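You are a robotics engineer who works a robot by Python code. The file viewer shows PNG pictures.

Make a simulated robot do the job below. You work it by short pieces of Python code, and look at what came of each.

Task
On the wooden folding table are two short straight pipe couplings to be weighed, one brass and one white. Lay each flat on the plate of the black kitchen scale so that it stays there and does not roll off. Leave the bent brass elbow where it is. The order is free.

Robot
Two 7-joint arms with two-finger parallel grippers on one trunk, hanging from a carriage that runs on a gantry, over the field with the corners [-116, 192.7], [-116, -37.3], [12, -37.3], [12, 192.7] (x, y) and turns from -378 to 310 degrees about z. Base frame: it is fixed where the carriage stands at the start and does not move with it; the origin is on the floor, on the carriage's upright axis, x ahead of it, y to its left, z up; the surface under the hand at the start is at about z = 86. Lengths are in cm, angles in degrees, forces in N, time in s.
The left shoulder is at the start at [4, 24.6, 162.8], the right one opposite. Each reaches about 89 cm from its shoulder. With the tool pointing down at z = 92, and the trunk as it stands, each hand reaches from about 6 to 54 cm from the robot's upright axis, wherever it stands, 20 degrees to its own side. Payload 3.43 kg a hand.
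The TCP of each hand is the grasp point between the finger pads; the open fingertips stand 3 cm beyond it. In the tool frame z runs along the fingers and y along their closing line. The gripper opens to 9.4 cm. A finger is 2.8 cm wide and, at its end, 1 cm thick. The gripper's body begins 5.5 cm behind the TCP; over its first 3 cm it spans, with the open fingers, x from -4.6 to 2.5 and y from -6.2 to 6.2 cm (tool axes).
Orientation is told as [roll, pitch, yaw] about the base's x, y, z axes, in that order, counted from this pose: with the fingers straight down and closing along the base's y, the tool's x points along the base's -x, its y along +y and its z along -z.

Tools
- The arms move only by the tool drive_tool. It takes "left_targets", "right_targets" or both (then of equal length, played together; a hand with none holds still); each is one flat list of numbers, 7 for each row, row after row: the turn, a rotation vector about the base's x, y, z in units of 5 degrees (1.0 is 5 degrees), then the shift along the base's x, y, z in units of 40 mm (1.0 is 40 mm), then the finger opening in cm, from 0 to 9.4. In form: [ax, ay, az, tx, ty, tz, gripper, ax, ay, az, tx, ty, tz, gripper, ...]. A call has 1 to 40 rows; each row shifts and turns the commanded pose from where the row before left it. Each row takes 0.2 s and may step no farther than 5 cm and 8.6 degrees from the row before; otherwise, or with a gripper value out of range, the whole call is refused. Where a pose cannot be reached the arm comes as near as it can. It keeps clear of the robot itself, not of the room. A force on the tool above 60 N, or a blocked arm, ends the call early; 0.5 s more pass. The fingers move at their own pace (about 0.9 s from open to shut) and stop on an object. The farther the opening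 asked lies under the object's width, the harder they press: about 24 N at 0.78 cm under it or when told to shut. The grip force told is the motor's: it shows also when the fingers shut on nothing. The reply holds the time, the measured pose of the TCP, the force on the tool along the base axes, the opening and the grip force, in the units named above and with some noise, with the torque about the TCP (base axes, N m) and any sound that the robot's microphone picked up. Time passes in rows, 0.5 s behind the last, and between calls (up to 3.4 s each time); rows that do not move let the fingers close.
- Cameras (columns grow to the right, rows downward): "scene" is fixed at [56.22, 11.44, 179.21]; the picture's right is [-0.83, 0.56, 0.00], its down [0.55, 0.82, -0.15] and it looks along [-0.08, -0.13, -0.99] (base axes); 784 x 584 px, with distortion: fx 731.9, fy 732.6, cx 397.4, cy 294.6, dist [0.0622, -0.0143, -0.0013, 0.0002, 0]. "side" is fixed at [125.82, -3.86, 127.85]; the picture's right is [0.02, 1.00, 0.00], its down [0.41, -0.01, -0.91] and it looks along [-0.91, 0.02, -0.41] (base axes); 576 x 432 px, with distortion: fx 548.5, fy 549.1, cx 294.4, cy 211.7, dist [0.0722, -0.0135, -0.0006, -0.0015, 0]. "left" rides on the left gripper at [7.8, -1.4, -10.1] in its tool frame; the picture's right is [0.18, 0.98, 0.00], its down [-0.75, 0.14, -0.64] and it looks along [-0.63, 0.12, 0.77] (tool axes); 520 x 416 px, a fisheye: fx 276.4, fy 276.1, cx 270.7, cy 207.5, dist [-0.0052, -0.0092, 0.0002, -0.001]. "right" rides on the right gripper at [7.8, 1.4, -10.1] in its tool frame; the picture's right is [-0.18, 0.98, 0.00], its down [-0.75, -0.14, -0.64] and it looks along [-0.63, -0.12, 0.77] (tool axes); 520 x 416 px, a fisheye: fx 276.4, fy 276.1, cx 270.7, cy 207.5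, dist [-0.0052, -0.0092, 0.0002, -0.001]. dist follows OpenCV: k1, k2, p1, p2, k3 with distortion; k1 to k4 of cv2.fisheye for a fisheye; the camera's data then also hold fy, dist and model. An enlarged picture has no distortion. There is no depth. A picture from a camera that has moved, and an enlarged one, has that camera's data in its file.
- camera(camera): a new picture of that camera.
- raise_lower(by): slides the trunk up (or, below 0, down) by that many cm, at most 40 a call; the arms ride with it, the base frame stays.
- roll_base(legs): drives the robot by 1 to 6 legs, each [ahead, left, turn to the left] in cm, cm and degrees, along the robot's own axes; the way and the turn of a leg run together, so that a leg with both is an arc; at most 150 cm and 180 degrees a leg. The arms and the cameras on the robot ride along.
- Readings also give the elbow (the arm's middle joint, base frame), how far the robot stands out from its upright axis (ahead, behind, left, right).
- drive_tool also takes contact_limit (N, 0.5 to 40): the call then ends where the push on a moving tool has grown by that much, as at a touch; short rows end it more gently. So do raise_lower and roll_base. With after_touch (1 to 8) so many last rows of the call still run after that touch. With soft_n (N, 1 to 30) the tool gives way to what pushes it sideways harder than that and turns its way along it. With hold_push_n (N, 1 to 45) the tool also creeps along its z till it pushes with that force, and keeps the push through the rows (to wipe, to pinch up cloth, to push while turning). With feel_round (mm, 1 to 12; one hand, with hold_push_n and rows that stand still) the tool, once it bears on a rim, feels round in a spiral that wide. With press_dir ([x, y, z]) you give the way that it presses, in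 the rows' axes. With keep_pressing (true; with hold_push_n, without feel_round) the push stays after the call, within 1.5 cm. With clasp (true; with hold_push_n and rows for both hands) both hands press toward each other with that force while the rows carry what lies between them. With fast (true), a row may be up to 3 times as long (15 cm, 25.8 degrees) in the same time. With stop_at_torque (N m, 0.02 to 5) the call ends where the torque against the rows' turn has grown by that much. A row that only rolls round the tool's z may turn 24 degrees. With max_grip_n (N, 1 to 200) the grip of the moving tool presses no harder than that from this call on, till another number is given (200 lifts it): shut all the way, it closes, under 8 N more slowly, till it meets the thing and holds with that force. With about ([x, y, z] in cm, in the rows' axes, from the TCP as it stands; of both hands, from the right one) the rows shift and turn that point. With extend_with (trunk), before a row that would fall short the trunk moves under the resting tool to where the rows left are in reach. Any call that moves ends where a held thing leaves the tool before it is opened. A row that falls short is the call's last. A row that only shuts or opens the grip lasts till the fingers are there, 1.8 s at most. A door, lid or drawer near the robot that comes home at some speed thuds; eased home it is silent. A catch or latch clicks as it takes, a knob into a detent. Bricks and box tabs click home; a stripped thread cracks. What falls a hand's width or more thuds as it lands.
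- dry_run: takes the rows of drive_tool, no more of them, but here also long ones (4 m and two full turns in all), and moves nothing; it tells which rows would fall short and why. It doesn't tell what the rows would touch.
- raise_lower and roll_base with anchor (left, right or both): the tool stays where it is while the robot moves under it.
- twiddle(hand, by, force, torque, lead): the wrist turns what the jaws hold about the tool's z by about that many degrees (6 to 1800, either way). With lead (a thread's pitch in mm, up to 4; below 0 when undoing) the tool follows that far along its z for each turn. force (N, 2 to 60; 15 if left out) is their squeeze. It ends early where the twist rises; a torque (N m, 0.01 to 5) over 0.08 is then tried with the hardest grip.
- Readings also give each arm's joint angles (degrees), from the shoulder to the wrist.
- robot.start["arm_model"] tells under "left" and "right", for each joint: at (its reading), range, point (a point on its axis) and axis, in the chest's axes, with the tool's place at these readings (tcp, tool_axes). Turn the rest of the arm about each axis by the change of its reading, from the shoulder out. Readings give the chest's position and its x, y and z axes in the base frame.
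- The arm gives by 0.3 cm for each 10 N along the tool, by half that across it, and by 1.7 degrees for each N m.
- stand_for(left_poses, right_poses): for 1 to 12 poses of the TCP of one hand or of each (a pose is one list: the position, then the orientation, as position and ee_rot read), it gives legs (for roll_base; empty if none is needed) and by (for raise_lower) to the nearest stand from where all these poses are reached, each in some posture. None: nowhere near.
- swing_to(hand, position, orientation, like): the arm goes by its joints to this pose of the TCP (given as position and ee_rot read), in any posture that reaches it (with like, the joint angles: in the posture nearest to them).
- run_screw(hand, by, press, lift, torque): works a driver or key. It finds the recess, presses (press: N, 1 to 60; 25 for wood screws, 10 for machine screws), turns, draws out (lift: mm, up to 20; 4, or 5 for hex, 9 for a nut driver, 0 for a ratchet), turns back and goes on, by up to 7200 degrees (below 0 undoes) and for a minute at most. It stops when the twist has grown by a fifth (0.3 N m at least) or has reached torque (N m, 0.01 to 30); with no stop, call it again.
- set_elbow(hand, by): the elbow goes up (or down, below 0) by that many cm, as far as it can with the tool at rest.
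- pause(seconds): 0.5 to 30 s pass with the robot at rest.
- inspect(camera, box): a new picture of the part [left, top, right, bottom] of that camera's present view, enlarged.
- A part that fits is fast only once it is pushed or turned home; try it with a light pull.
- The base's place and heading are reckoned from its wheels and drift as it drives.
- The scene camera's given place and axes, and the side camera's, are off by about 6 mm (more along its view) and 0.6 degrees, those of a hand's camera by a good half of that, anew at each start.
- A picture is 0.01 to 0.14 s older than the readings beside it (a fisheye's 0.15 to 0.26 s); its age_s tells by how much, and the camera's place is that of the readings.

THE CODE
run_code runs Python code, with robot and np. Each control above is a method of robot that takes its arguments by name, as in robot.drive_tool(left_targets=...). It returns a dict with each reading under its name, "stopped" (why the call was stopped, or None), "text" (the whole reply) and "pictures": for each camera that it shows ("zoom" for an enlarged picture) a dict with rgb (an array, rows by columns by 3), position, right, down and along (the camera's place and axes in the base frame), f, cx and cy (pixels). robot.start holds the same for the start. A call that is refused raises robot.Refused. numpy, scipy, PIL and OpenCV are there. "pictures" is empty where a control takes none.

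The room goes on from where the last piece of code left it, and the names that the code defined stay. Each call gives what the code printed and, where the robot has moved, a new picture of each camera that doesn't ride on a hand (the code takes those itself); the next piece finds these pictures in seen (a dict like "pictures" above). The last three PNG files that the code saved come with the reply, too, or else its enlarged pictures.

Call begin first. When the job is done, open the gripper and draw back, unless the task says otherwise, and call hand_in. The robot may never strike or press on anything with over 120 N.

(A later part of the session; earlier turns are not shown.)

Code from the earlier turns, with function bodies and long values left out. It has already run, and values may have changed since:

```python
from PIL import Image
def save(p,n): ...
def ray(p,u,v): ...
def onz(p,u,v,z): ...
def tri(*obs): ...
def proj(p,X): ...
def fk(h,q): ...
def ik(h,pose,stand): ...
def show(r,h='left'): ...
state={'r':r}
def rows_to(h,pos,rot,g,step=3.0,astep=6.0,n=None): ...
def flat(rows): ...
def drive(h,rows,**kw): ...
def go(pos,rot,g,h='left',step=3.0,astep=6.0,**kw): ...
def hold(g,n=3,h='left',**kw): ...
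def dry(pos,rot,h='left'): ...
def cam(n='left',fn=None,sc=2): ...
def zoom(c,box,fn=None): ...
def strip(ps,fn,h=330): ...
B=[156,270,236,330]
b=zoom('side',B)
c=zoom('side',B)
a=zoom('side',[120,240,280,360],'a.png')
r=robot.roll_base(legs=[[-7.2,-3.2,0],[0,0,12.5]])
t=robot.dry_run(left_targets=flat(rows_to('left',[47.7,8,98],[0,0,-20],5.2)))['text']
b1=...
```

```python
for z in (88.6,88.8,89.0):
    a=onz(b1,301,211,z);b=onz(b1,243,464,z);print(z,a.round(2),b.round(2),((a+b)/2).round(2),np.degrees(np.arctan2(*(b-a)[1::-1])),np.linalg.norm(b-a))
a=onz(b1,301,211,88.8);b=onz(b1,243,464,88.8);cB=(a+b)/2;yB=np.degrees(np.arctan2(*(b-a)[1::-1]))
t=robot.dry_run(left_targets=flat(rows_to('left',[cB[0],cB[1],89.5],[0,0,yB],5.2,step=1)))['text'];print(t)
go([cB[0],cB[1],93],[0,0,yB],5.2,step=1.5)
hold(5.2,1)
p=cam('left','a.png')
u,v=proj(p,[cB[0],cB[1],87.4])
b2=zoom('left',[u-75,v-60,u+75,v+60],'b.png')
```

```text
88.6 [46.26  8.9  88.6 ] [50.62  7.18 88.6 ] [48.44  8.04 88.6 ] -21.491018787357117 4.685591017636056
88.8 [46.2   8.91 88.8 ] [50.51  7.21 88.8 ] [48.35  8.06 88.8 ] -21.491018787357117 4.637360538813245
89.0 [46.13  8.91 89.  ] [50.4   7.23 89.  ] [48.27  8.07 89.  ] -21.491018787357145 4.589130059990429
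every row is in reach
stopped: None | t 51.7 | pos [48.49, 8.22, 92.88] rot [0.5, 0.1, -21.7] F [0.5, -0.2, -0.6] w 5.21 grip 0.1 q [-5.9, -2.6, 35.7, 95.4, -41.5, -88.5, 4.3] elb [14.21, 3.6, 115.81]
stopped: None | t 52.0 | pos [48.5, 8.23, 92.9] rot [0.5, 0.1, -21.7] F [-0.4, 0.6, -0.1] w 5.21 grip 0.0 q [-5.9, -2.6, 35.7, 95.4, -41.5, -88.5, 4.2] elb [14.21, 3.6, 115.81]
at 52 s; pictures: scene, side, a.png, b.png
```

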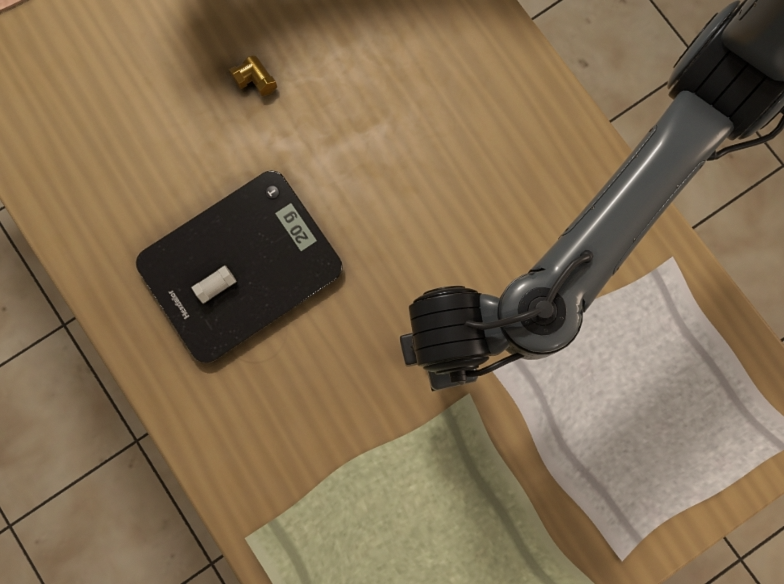

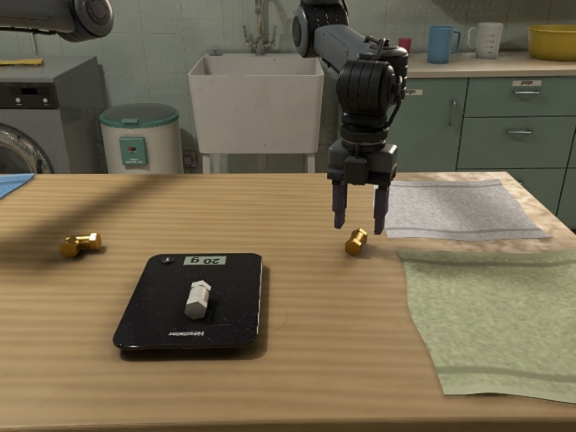

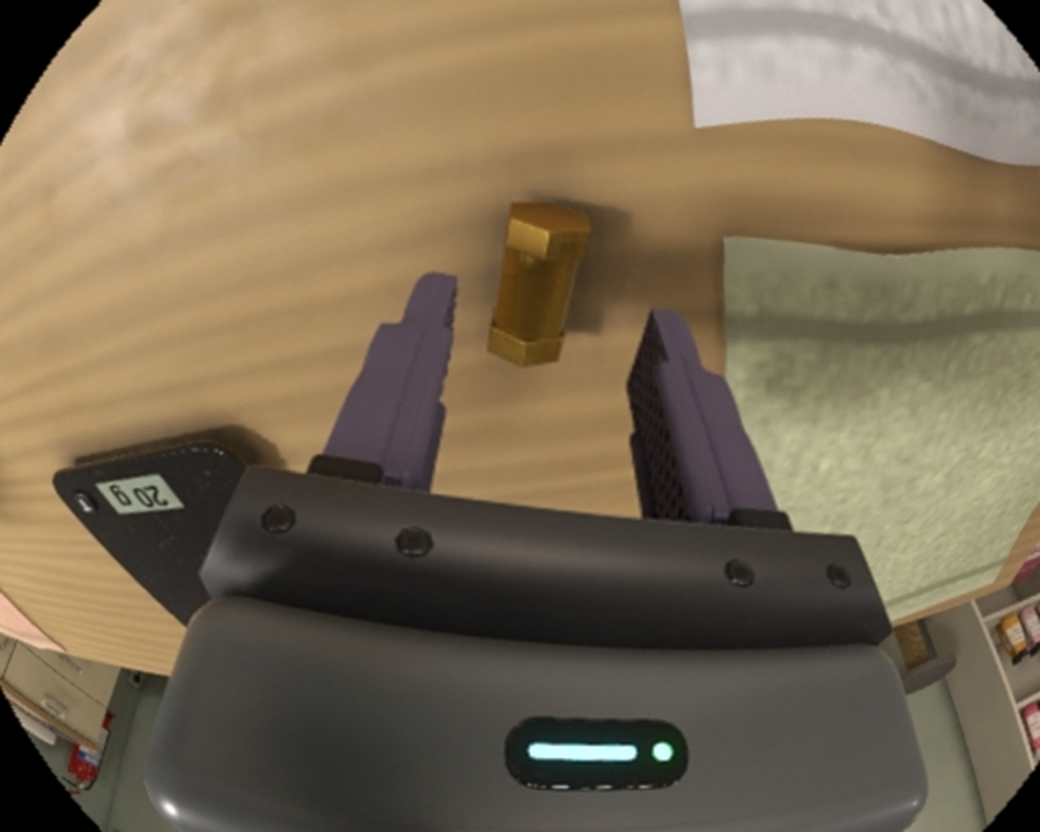

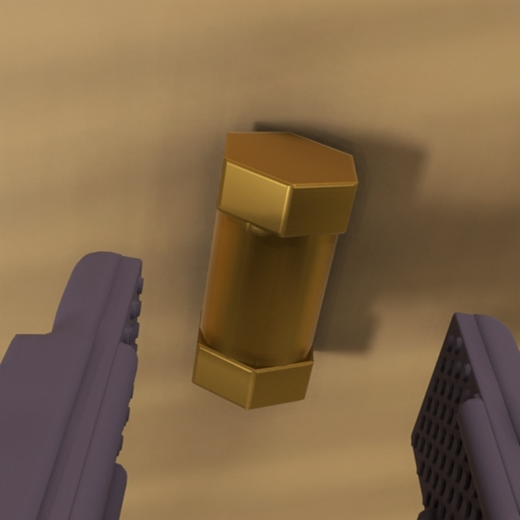

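```python
a=onz(b2,290,184,88.8);b=onz(b2,247,408,88.8);cB=(a+b)/2;yB=np.degrees(np.arctan2(*(b-a)[1::-1]));print(cB,yB)
ty=np.array([-np.sin(np.radians(yB)),np.cos(np.radians(yB)),0])
cG=cB-0.15*ty
go([cG[0],cG[1],89.45],[0,0,yB],5.2,step=0.6,contact_limit=4)
hold(5.2,1)
p=cam('left','a.png')
s=zoom('side',[306,195,406,270],'b.png')
```

```text
[48.23800052  8.1680206  88.8       ] -21.23000304746581
stopped: None | t 53.9 | pos [48.22, 8.02, 89.68] rot [-0.3, -0.3, -21.1] F [0.3, -0.3, 0.5] w 5.21 grip 0.1 q [-7.7, 0.9, 31.5, 89.8, -38.3, -81.8, 5.9] elb [14.11, 5.85, 115.93]
stopped: None | t 54.1 | pos [48.22, 8.03, 89.68] rot [-0.3, -0.3, -21.1] F [-0.7, 0.0, 0.9] w 5.21 grip 0.1 q [-7.7, 0.9, 31.5, 89.8, -38.3, -81.8, 5.9] elb [14.11, 5.85, 115.93]
at 54 s; pictures: scene, side, a.png, b.png
```

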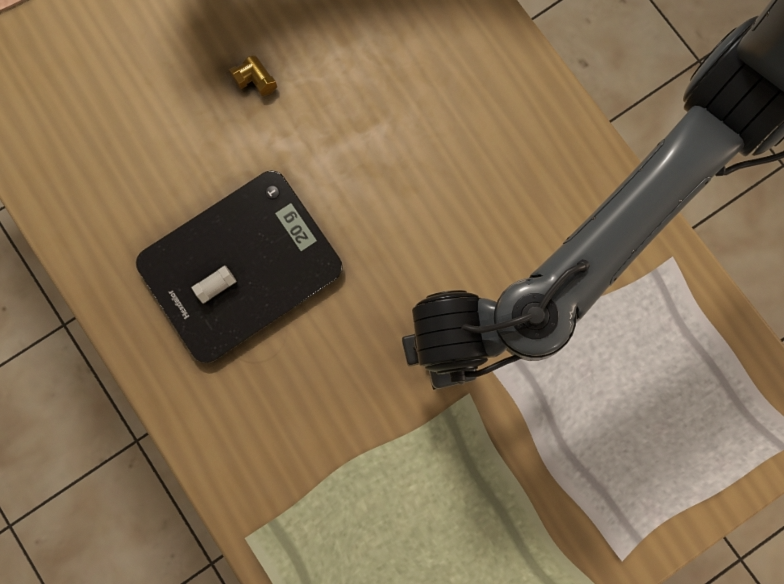

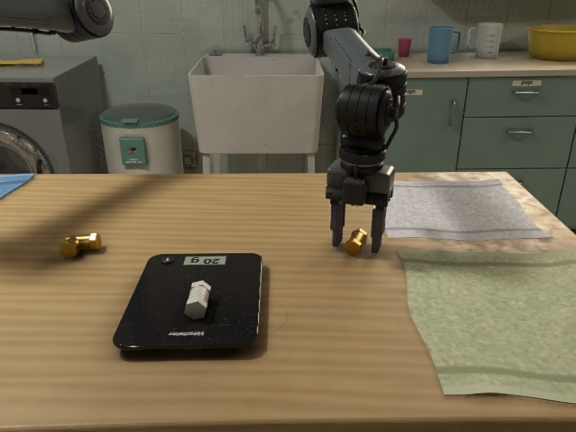

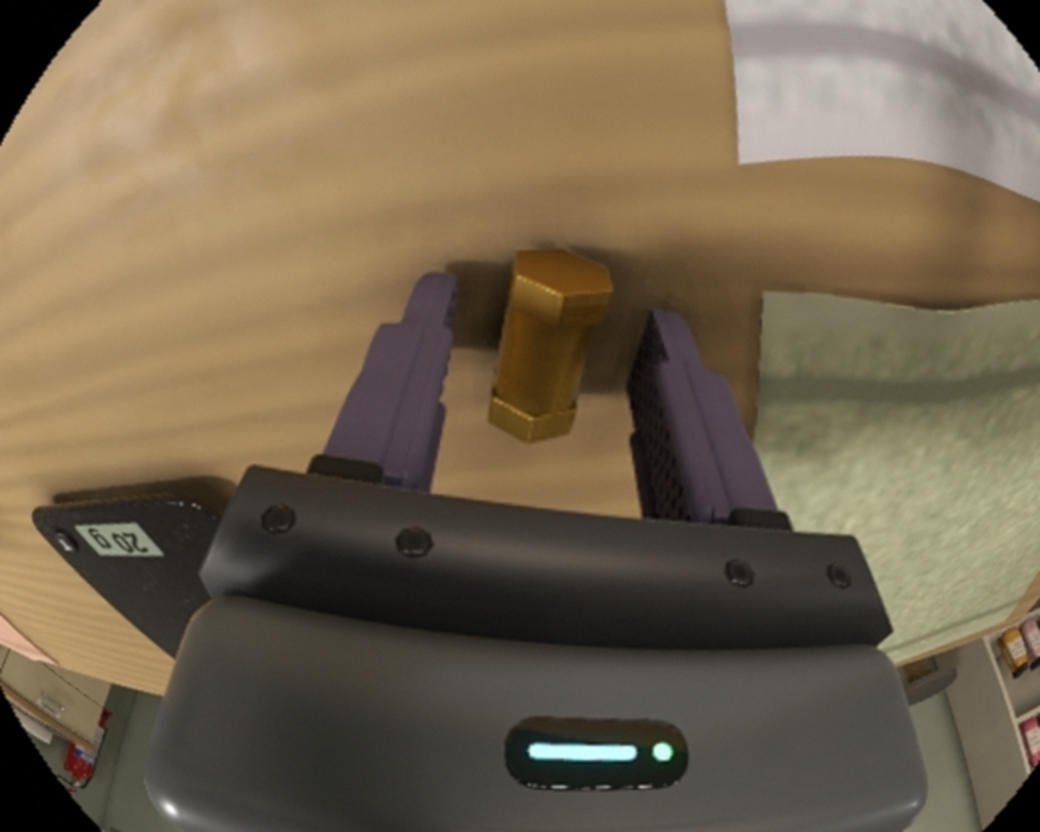

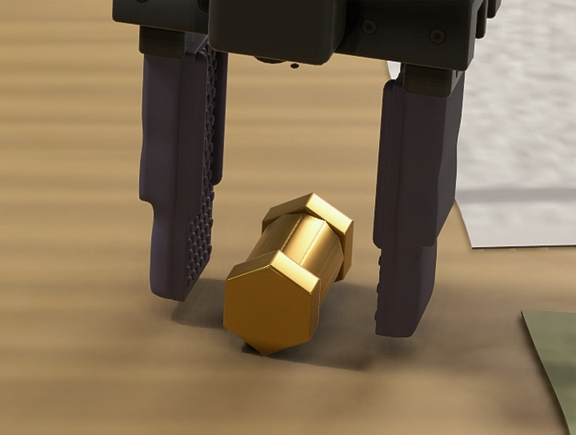

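```python
drive('left',[[0,0,0,0,0,-0.1/4,5.2]]*2,contact_limit=4)
hold(3.2,2)
r=hold(0,6,max_grip_n=18)
zg=r['left_position'][2]
if r['left_gripper_width']>2:
    drive('left',[[0,0,0,0,0,1/4,0]]*3)
    r=robot.pause(seconds=1);state['r']=r;show(r);print(r.get('left_mean force'))
p=cam('left','a.png')
s=zoom('side',[306,185,406,260],'b.png')
```

```text
stopped: None | t 55.0 | pos [48.13, 7.85, 89.4] rot [-0.3, -0.2, -21.1] F [-0.4, -0.1, -0.2] w 5.21 grip 0.1 q [-7.8, 1.2, 31.1, 89.3, -38.0, -81.3, 6.0] elb [14.26, 5.93, 115.79]
stopped: None | t 56.9 | pos [48.12, 7.85, 89.38] rot [-0.3, -0.2, -21.1] F [0.1, -0.1, 0.0] w 3.73 grip 0.0 q [-7.8, 1.2, 31.1, 89.3, -38.0, -81.3, 6.0] elb [14.26, 5.93, 115.79]
stopped: None | t 58.7 | pos [48.05, 8.01, 89.48] rot [-0.3, -0.2, -21.1] F [0.4, -0.6, 0.6] w 2.73 grip 16.1 q [-7.7, 1.1, 31.1, 89.4, -38.0, -81.5, 6.0] elb [13.87, 5.75, 116.16]
stopped: None | t 59.8 | pos [48.16, 7.91, 92.23] rot [-0.3, -0.2, -21.1] F [0.4, -0.4, -0.7] w 2.73 grip 16.3 q [-6.4, -2.6, 35.3, 94.6, -40.9, -87.0, 4.4] elb [13.93, 3.71, 115.65]
stopped: None | t 60.8 | pos [48.16, 7.93, 92.22] rot [-0.3, -0.2, -21.1] F [-0.7, -0.1, -0.3] w 2.73 grip 16.5 q [-6.4, -2.6, 35.3, 94.5, -40.8, -87.0, 4.4] elb [13.93, 3.71, 115.65]
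[-0.06, -0.09, -0.61]
at 61 s; pictures: scene, side, a.png, b.png
```

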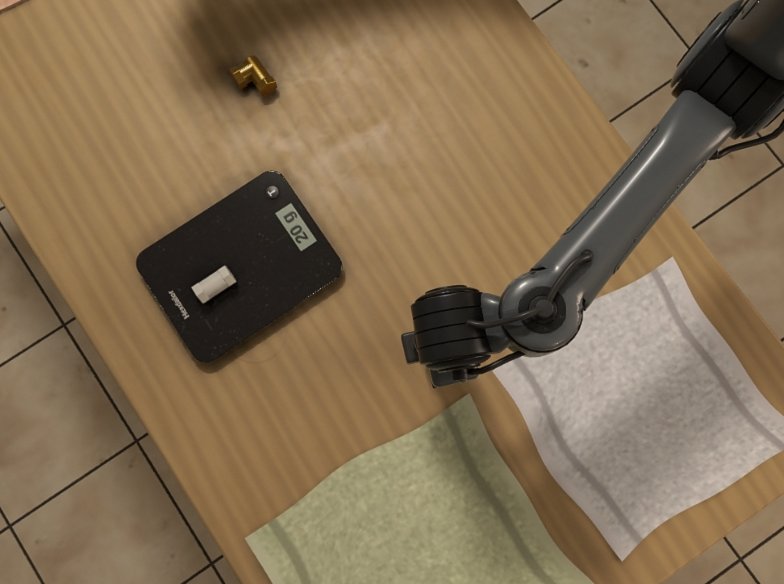

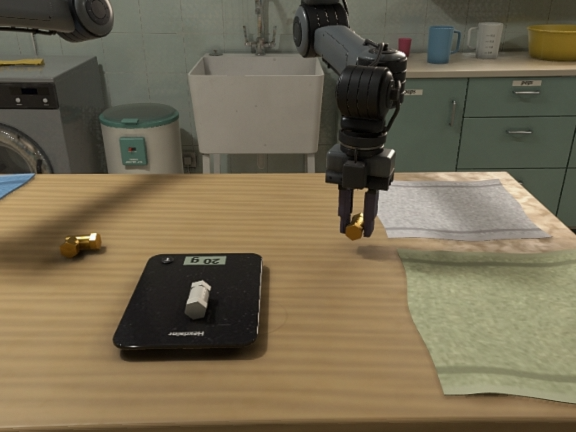

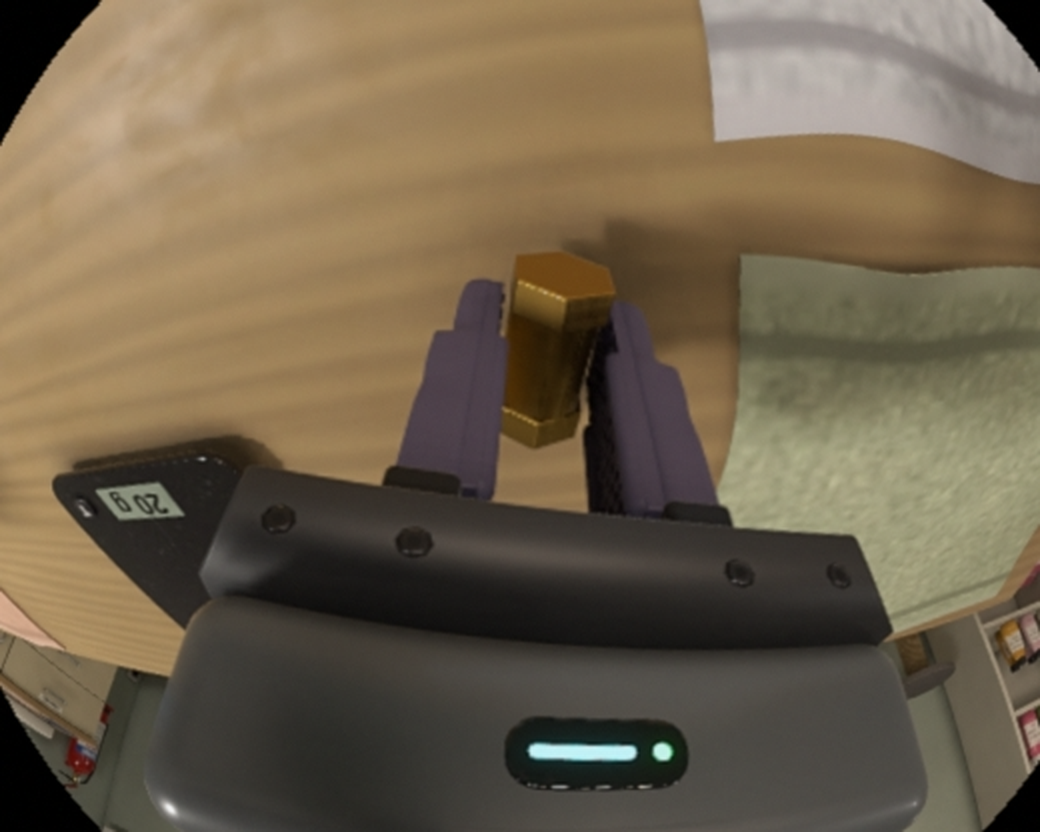

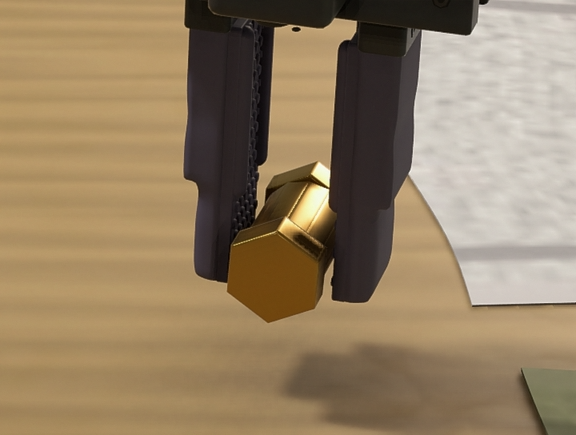

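```python
go([48.16,7.93,96],None,0,step=1.5)
t=robot.dry_run(left_targets=flat(rows_to('left',[60.2,-14.6,96],[0,0,0],0,step=2,astep=4)))['text'];print(t)
if 'every row' in t and state['r']['left_gripper_width']>2:
    go([60.2,-14.6,96],[0,0,0],0,step=2,astep=4)
    go([60.2,-14.6,94.5],[0,0,0],0,step=1)
p=cam('left','a.png')
s=zoom('side',[120,220,280,340],'b.png')
```

```text
stopped: None | t 61.7 | pos [48.08, 7.93, 96.12] rot [-0.4, -0.3, -21.1] F [-0.6, -0.2, -0.3] w 2.73 grip 16.3 q [-3.7, -7.9, 41.0, 101.4, -43.2, -94.6, 0.6] elb [14.27, 0.47, 115.95]
every row is in reach
stopped: None | t 64.7 | pos [60.22, -14.67, 95.95] rot [0.2, 0.1, 0.0] F [0.3, -0.9, -0.5] w 2.73 grip 16.5 q [16.8, 0.6, 1.2, 72.8, -17.7, -89.8, 36.5] elb [27.12, -1.06, 118.39]
stopped: None | t 65.5 | pos [60.07, -14.43, 94.61] rot [-0.2, -0.2, 0.0] F [0.2, -0.4, -0.8] w 2.73 grip 16.2 q [16.7, 1.1, 0.7, 70.7, -17.3, -86.9, 36.4] elb [27.18, -0.62, 117.98]
at 65 s; pictures: scene, side, a.png, b.png
```

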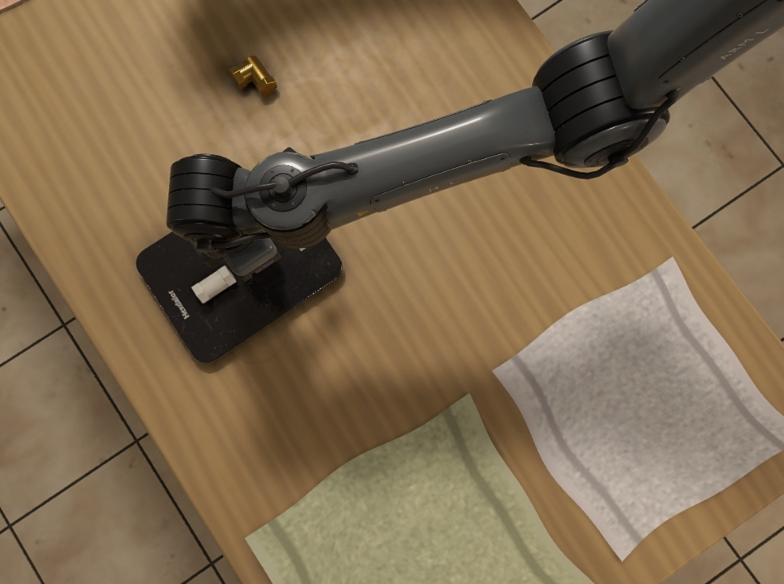

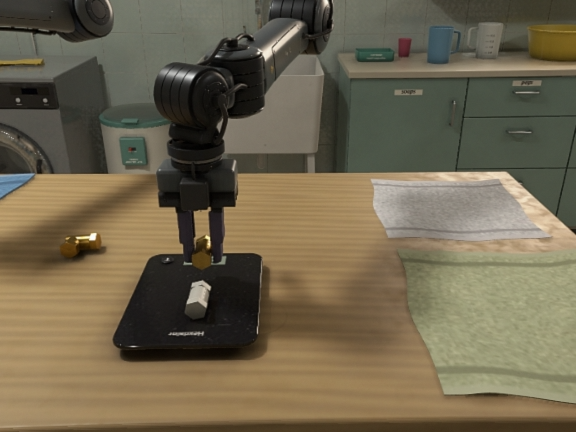

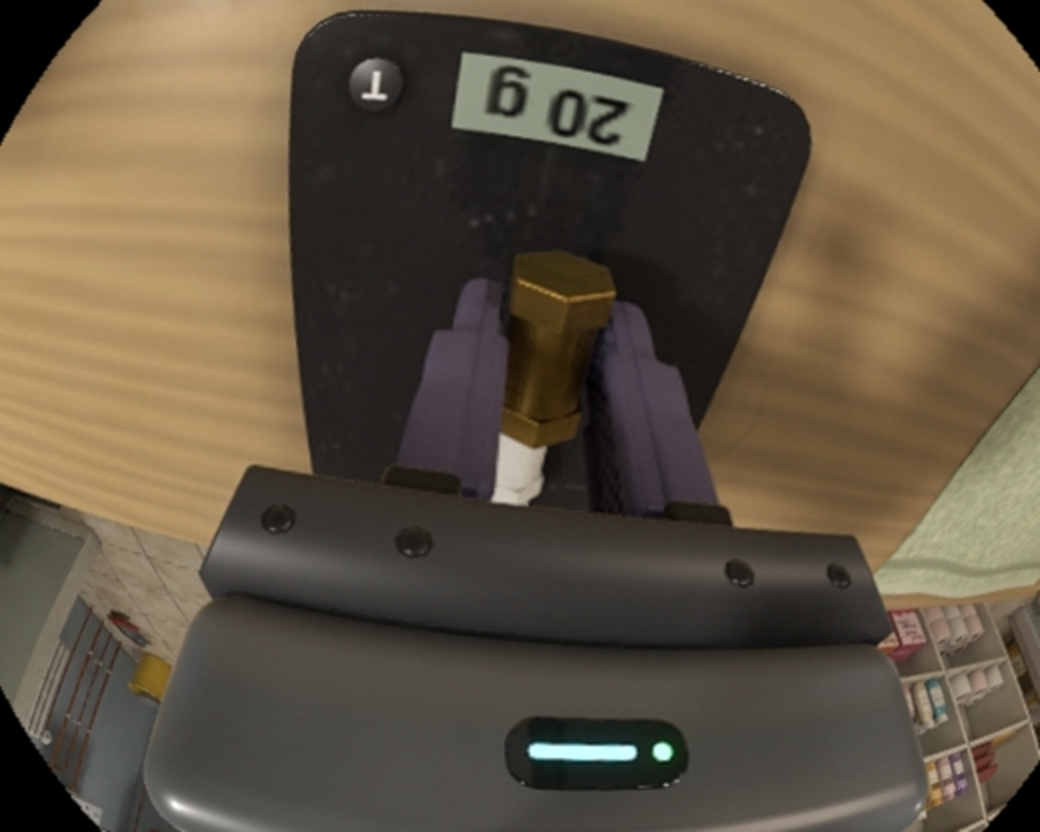

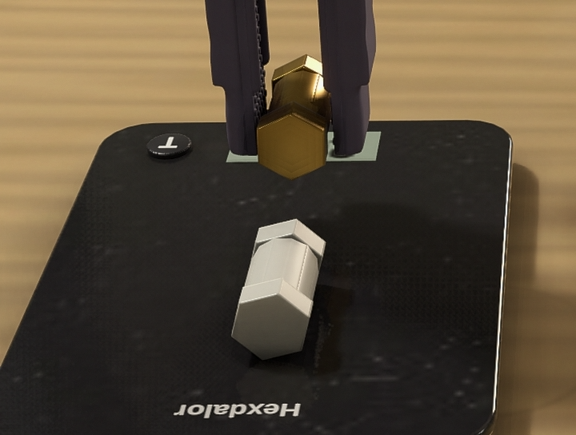

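```python
d1=onz(p,452/2,127/2,87.8);d2=onz(p,646/2,161/2,87.8);print(d1,d2)
drift=(d1+d2)/2-np.array([55.78,-15.05,87.8]);print(drift)
if abs(drift[0])<1:
    go([60.0+drift[0],-14.6,92.4],[0,0,0],0,step=0.5,contact_limit=3)
    r=drive('left',[[0,0,0,0,0,-0.07/4,0]]*24,contact_limit=2)
    r=robot.pause(seconds=1);state['r']=r;show(r);print(r.get('left_mean force'))
p=cam('left','a.png')
s=zoom('side',[140,235,260,325],'b.png')
```

```text
[ 55.72700515 -18.01593048  87.8       ] [ 55.7063297  -12.07302894  87.8       ]
[-0.06333257  0.00552029  0.        ]
stopped: None | t 66.8 | pos [60.02, -14.61, 92.32] rot [0.2, 0.2, 0.0] F [-0.9, -0.1, -1.3] w 2.73 grip 16.7 q [17.6, 1.7, -0.7, 66.0, -16.3, -83.6, 36.5] elb [27.89, -0.3, 118.7]
stopped: stopped in row 18 (left hand): the force on the tool changed by as much as was asked; the commanded pose now lies on the row's line, as far along as the tool got | t 71.0 | pos [60.05, -14.71, 91.17] rot [0.2, 0.2, 0.0] F [-0.7, -0.5, 0.2] w 2.73 grip 16.2 q [18.0, 2.0, -1.4, 63.8, -15.8, -81.6, 36.4] elb [28.21, -0.52, 118.55]
stopped: None | t 72.0 | pos [60.04, -14.67, 91.31] rot [0.2, 0.2, 0.0] F [-0.2, 0.2, -0.2] w 2.73 grip 16.4 q [18.0, 1.9, -1.5, 63.8, -15.7, -81.6, 36.5] elb [28.21, -0.52, 118.55]
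[-0.06, 0.22, 0.23]
at 72 s; pictures: scene, side, a.png, b.png
```

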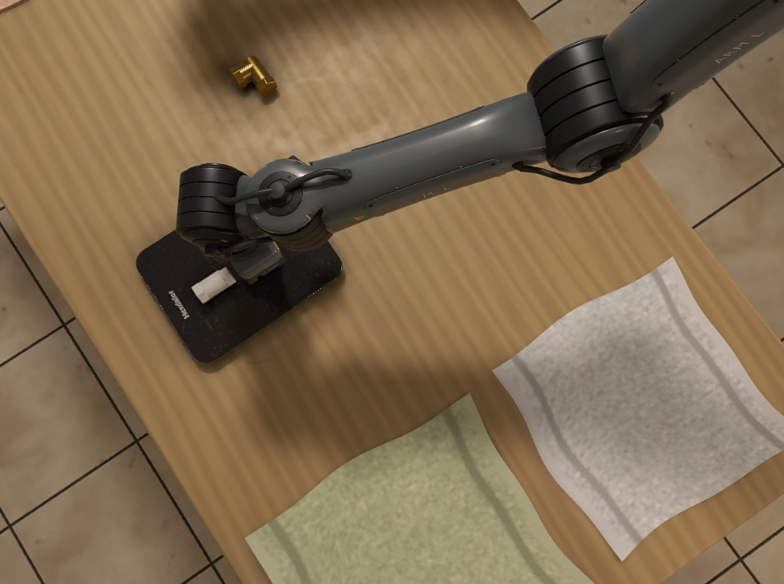

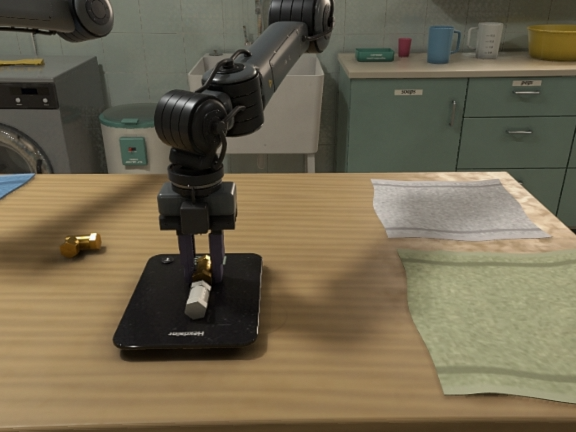

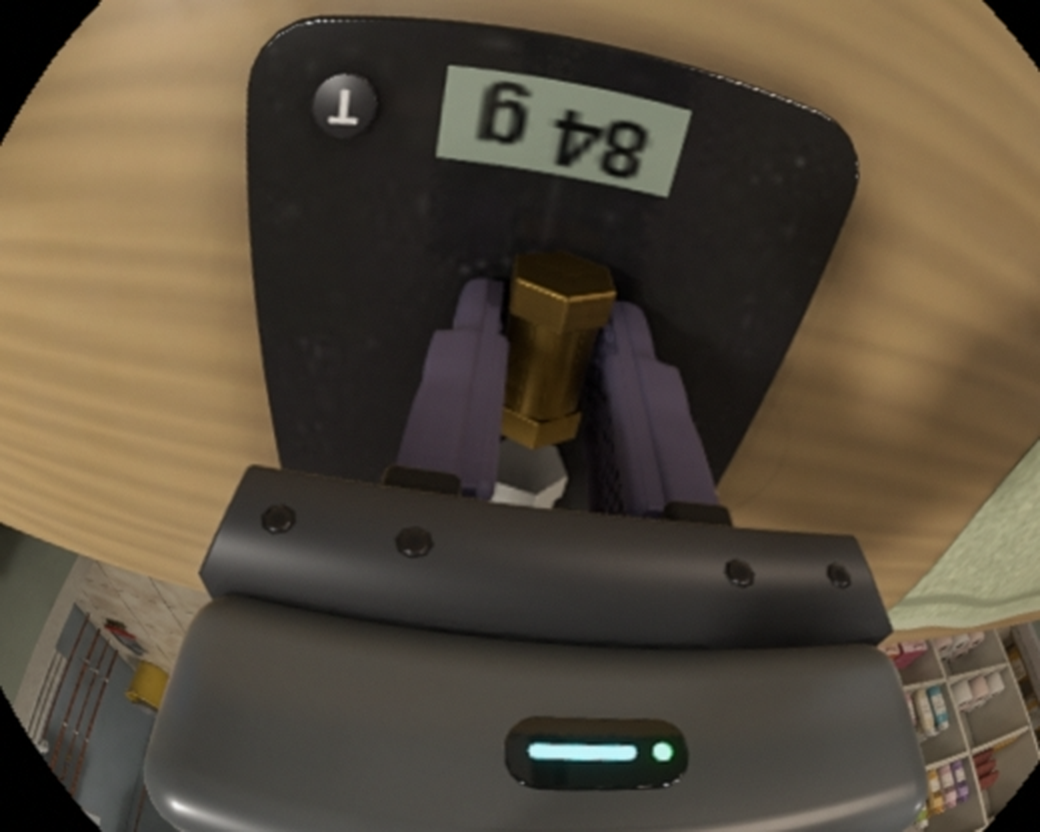

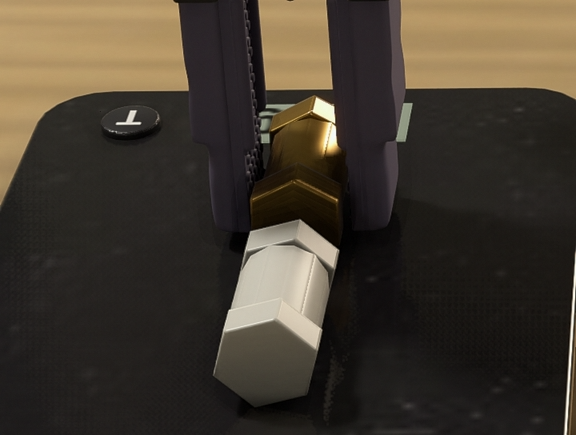

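```python
B=[160,245,250,322]
a=zoom('side',B)
hold(3.2,4)
b=zoom('side',B)
robot.pause(seconds=2)
c=zoom('side',B)
strip([a,b,c],'a.png')
hold(3.9,4)
a=zoom('side',B)
robot.pause(seconds=2)
b=zoom('side',B)
state['r']=robot.pause(seconds=3)
c=zoom('side',B)
strip([a,b,c],'b.png')
p=cam('left','c.png')
```

```text
stopped: None | t 73.3 | pos [60.04, -14.66, 91.31] rot [0.2, 0.2, 0.0] F [0.2, 0.4, 0.3] w 3.18 grip 0.3 q [18.0, 1.9, -1.5, 63.8, -15.7, -81.6, 36.5] elb [28.21, -0.52, 118.55]
stopped: None | t 76.7 | pos [60.04, -14.67, 91.31] rot [0.2, 0.2, 0.0] F [-0.3, -0.5, -0.2] w 3.92 grip 0.1 q [18.0, 1.9, -1.5, 63.8, -15.7, -81.6, 36.5] elb [28.21, -0.52, 118.55]
at 82 s; pictures: scene, side, a.png, b.png, c.png
```

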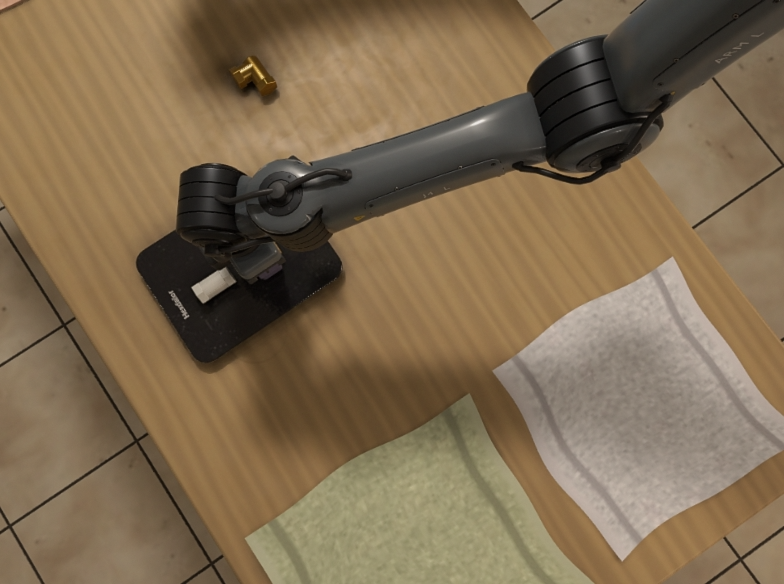

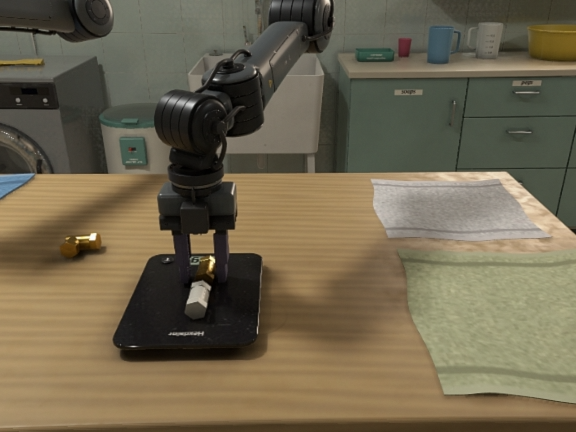

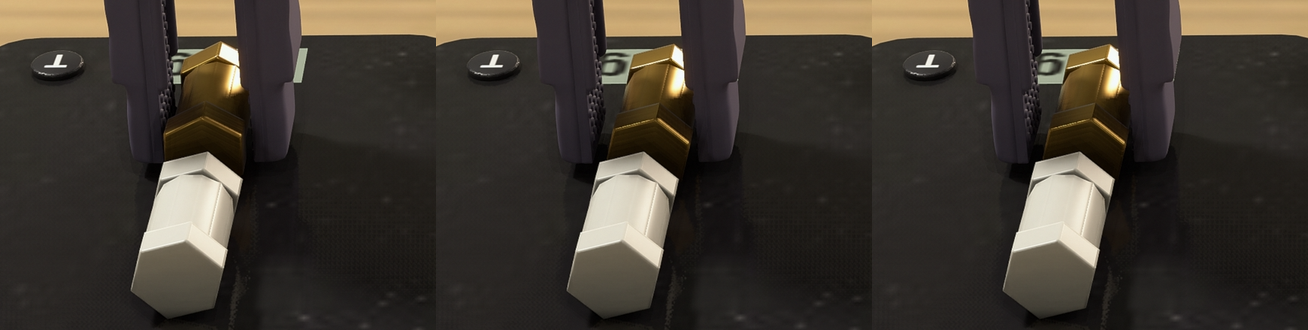

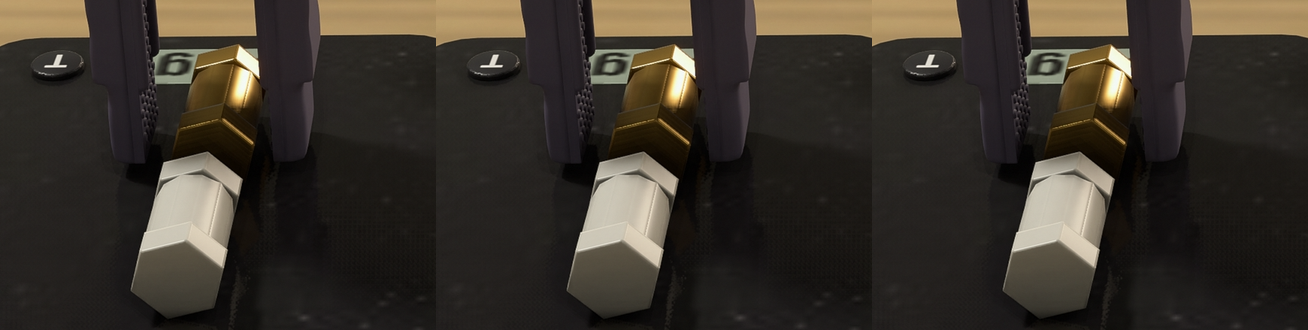

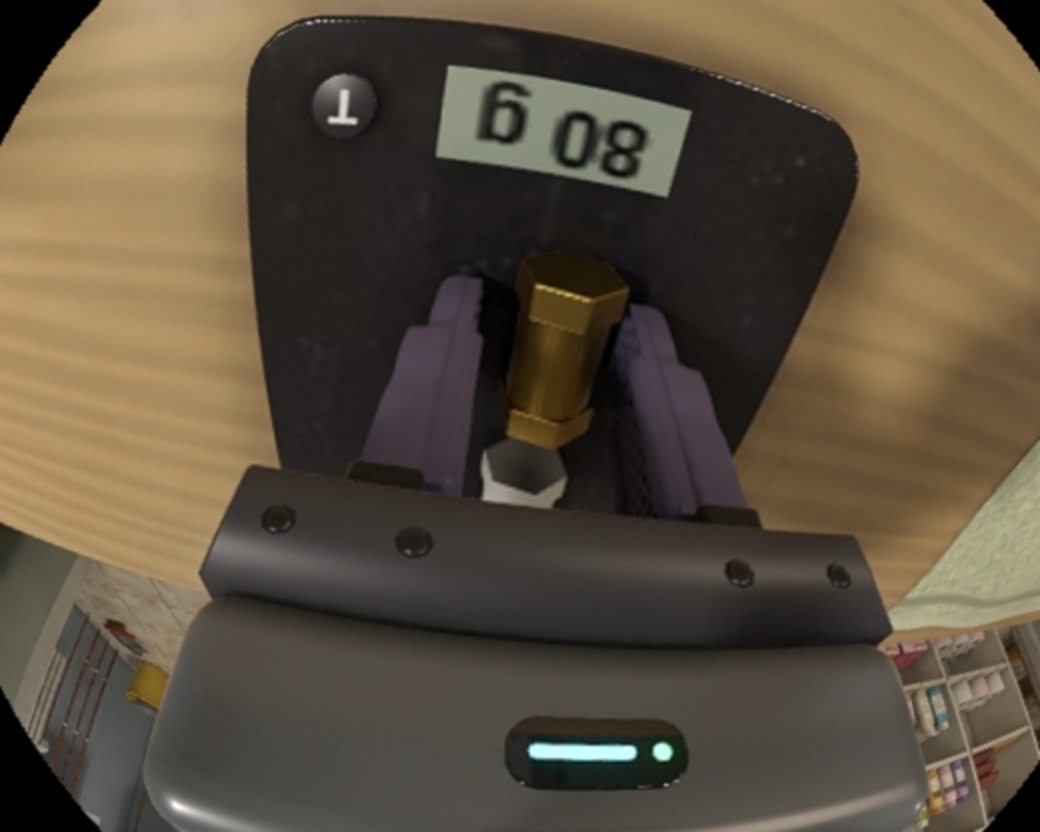

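```python
hold(5.6,3)
go([60.04,-14.67,99],[0,0,0],5.6,step=1)
hold(9.4,4)
r=robot.raise_lower(by=12);state['r']=r;show(r)
t=robot.dry_run(left_targets=flat(rows_to('left',[45,2,111],[0,0,-15],9.4)))['text'];print(t)
if 'every row' in t: go([45,2,111],[0,0,-15],9.4)
Bs=[125,160,355,370]
a=zoom('scene',Bs);sa=zoom('side',[120,240,280,360])
state['r']=robot.pause(seconds=15);print(state['r']['text'])
b=zoom('scene',Bs);sb=zoom('side',[120,240,280,360])
strip([a,b],'a.png',h=560);strip([sa,sb],'b.png',h=430)
```

```text
stopped: None | t 82.9 | pos [60.04, -14.67, 91.31] rot [0.2, 0.2, 0.0] F [-0.3, -1.1, -0.1] w 5.61 grip 0.0 q [18.0, 1.9, -1.5, 63.8, -15.7, -81.6, 36.5] elb [28.21, -0.52, 118.55]
stopped: None | t 84.9 | pos [59.97, -14.77, 98.82] rot [0.2, 0.1, 0.0] F [-0.8, -0.4, -0.2] w 5.61 grip 0.0 q [16.1, -0.7, 2.4, 78.2, -17.5, -94.7, 35.3] elb [26.56, -1.35, 118.41]
stopped: None | t 86.2 | pos [60.07, -14.58, 98.81] rot [0.2, 0.1, 0.0] F [1.4, 0.5, -0.2] w 9.42 grip 0.1 q [16.2, -0.7, 2.5, 78.2, -17.5, -94.6, 35.3] elb [26.57, -1.35, 118.07]
stopped: None | t 88.2 | pos [59.9, -14.63, 110.71] rot [0.2, 0.1, 0.0] F [0.3, -0.1, 0.8] w 9.42 grip 0.0 q [16.1, -0.7, 2.3, 78.3, -16.7, -94.7, 34.7] elb [26.56, -1.28, 130.05]
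every row is in reach
stopped: None | t 90.3 | pos [45.22, 2.11, 111.13] rot [-0.4, -0.3, -15.2] F [0.3, -0.5, -0.1] w 9.42 grip 0.0 q [-10.0, -12.2, 30.6, 112.1, -33.6, -98.6, 6.0] elb [10.45, -0.92, 128.49]
time: 105.3
left_position: [45.19, 2.13, 111.12]
left_ee_rot: [-0.4, -0.2, -15.1]
left_contact_force: [0.5, -0.5, -1.0]
left_mean force: [0.04, -0.04, 0.02]
left_ft_torque: [0.03, -0.01, -0.02]
left_gripper_width: 9.42
left_finger_force: 0.0
left_joint angles: [-10.1, -12.1, 30.5, 112.1, -33.6, -98.7, 6.2]
left_elbow: [9.87, -1.24, 128.46]
right_position: [42.07, -55.74, 117.9]
right_ee_rot: [0.0, 0.0, -20.2]
right_contact_force: [-0.5, -1.0, -0.4]
right_mean force: [-0.05, 0.0, -0.06]
right_ft_torque: [-0.06, 0.02, -0.02]
right_gripper_width: 9.41
right_finger_force: 0.1
right_joint angles: [14.7, -9.4, 11.5, 92.0, -39.3, -108.9, 28.8]
right_elbow: [10.33, -42.47, 130.28]
trunk travel left (down, up): [-77.1, 1.0]
robot x, y, heading: [3.25, -18.64, -20.1]
stands out: [54.9, 9.4, 40.4, 31.2]
chest position: [2.77, -18.68, 161.93]
chest axes: [[0.9391, -0.3437, 0.0], [0.3437, 0.9391, 0.0], [0.0, 0.0, 1.0]]
at 105 s; pictures: scene, side, a.png, b.png
```

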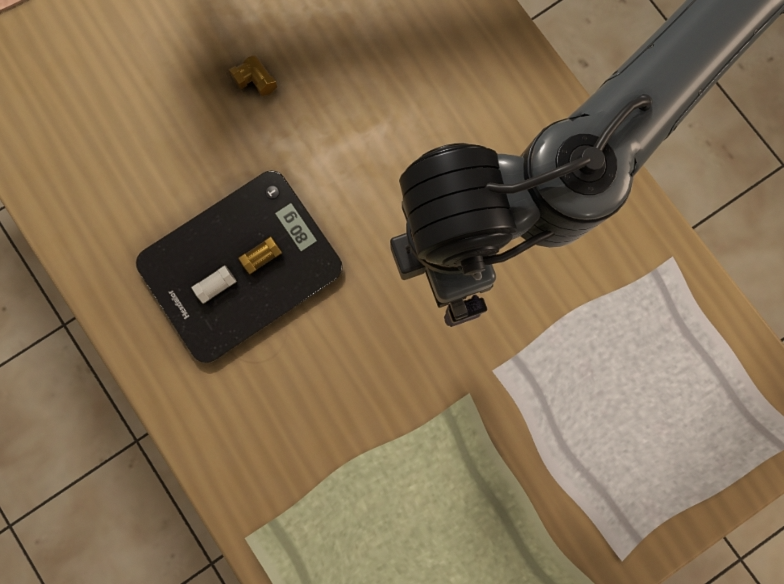

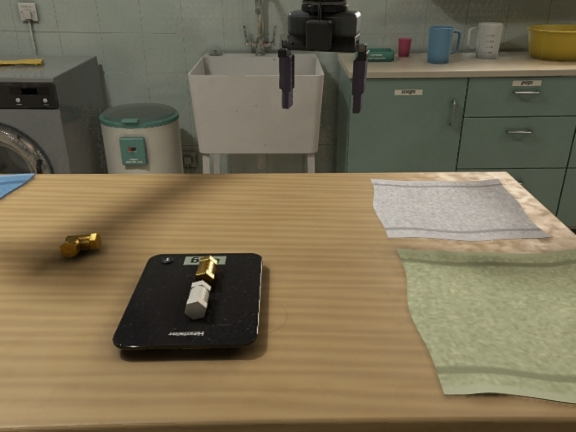

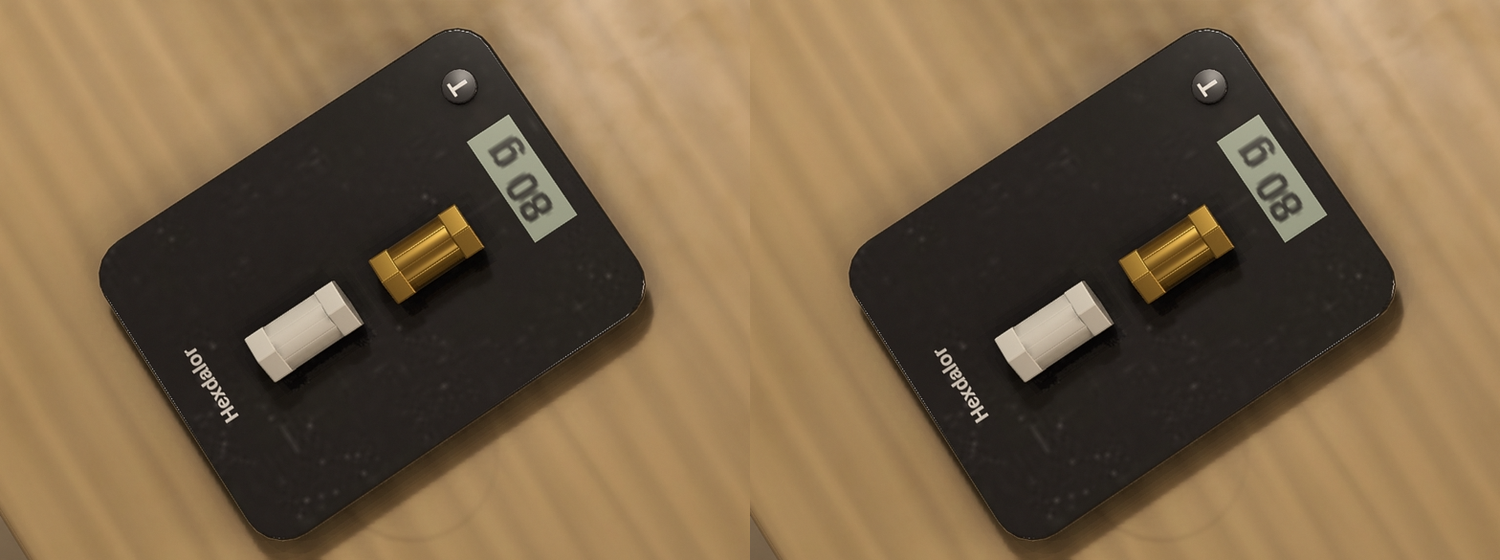

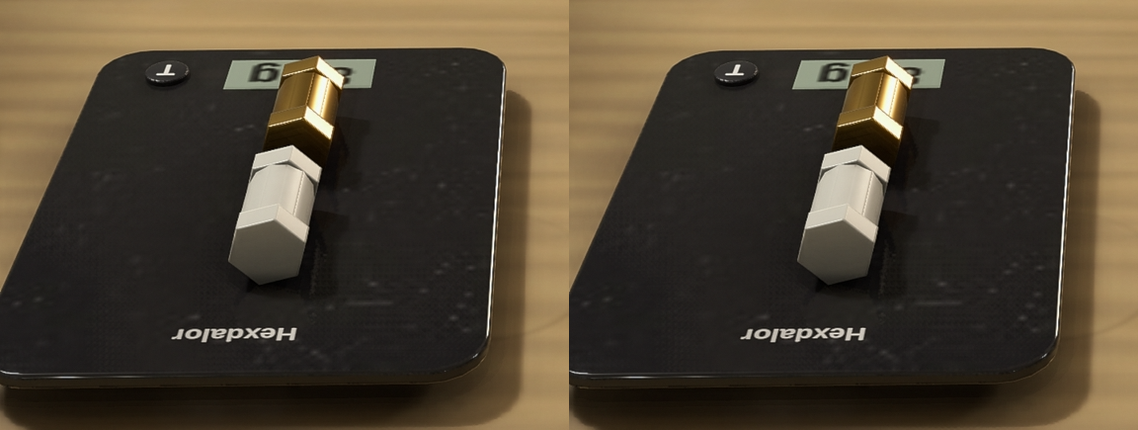

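Request:
hand_in()

```text
Handed in.
```

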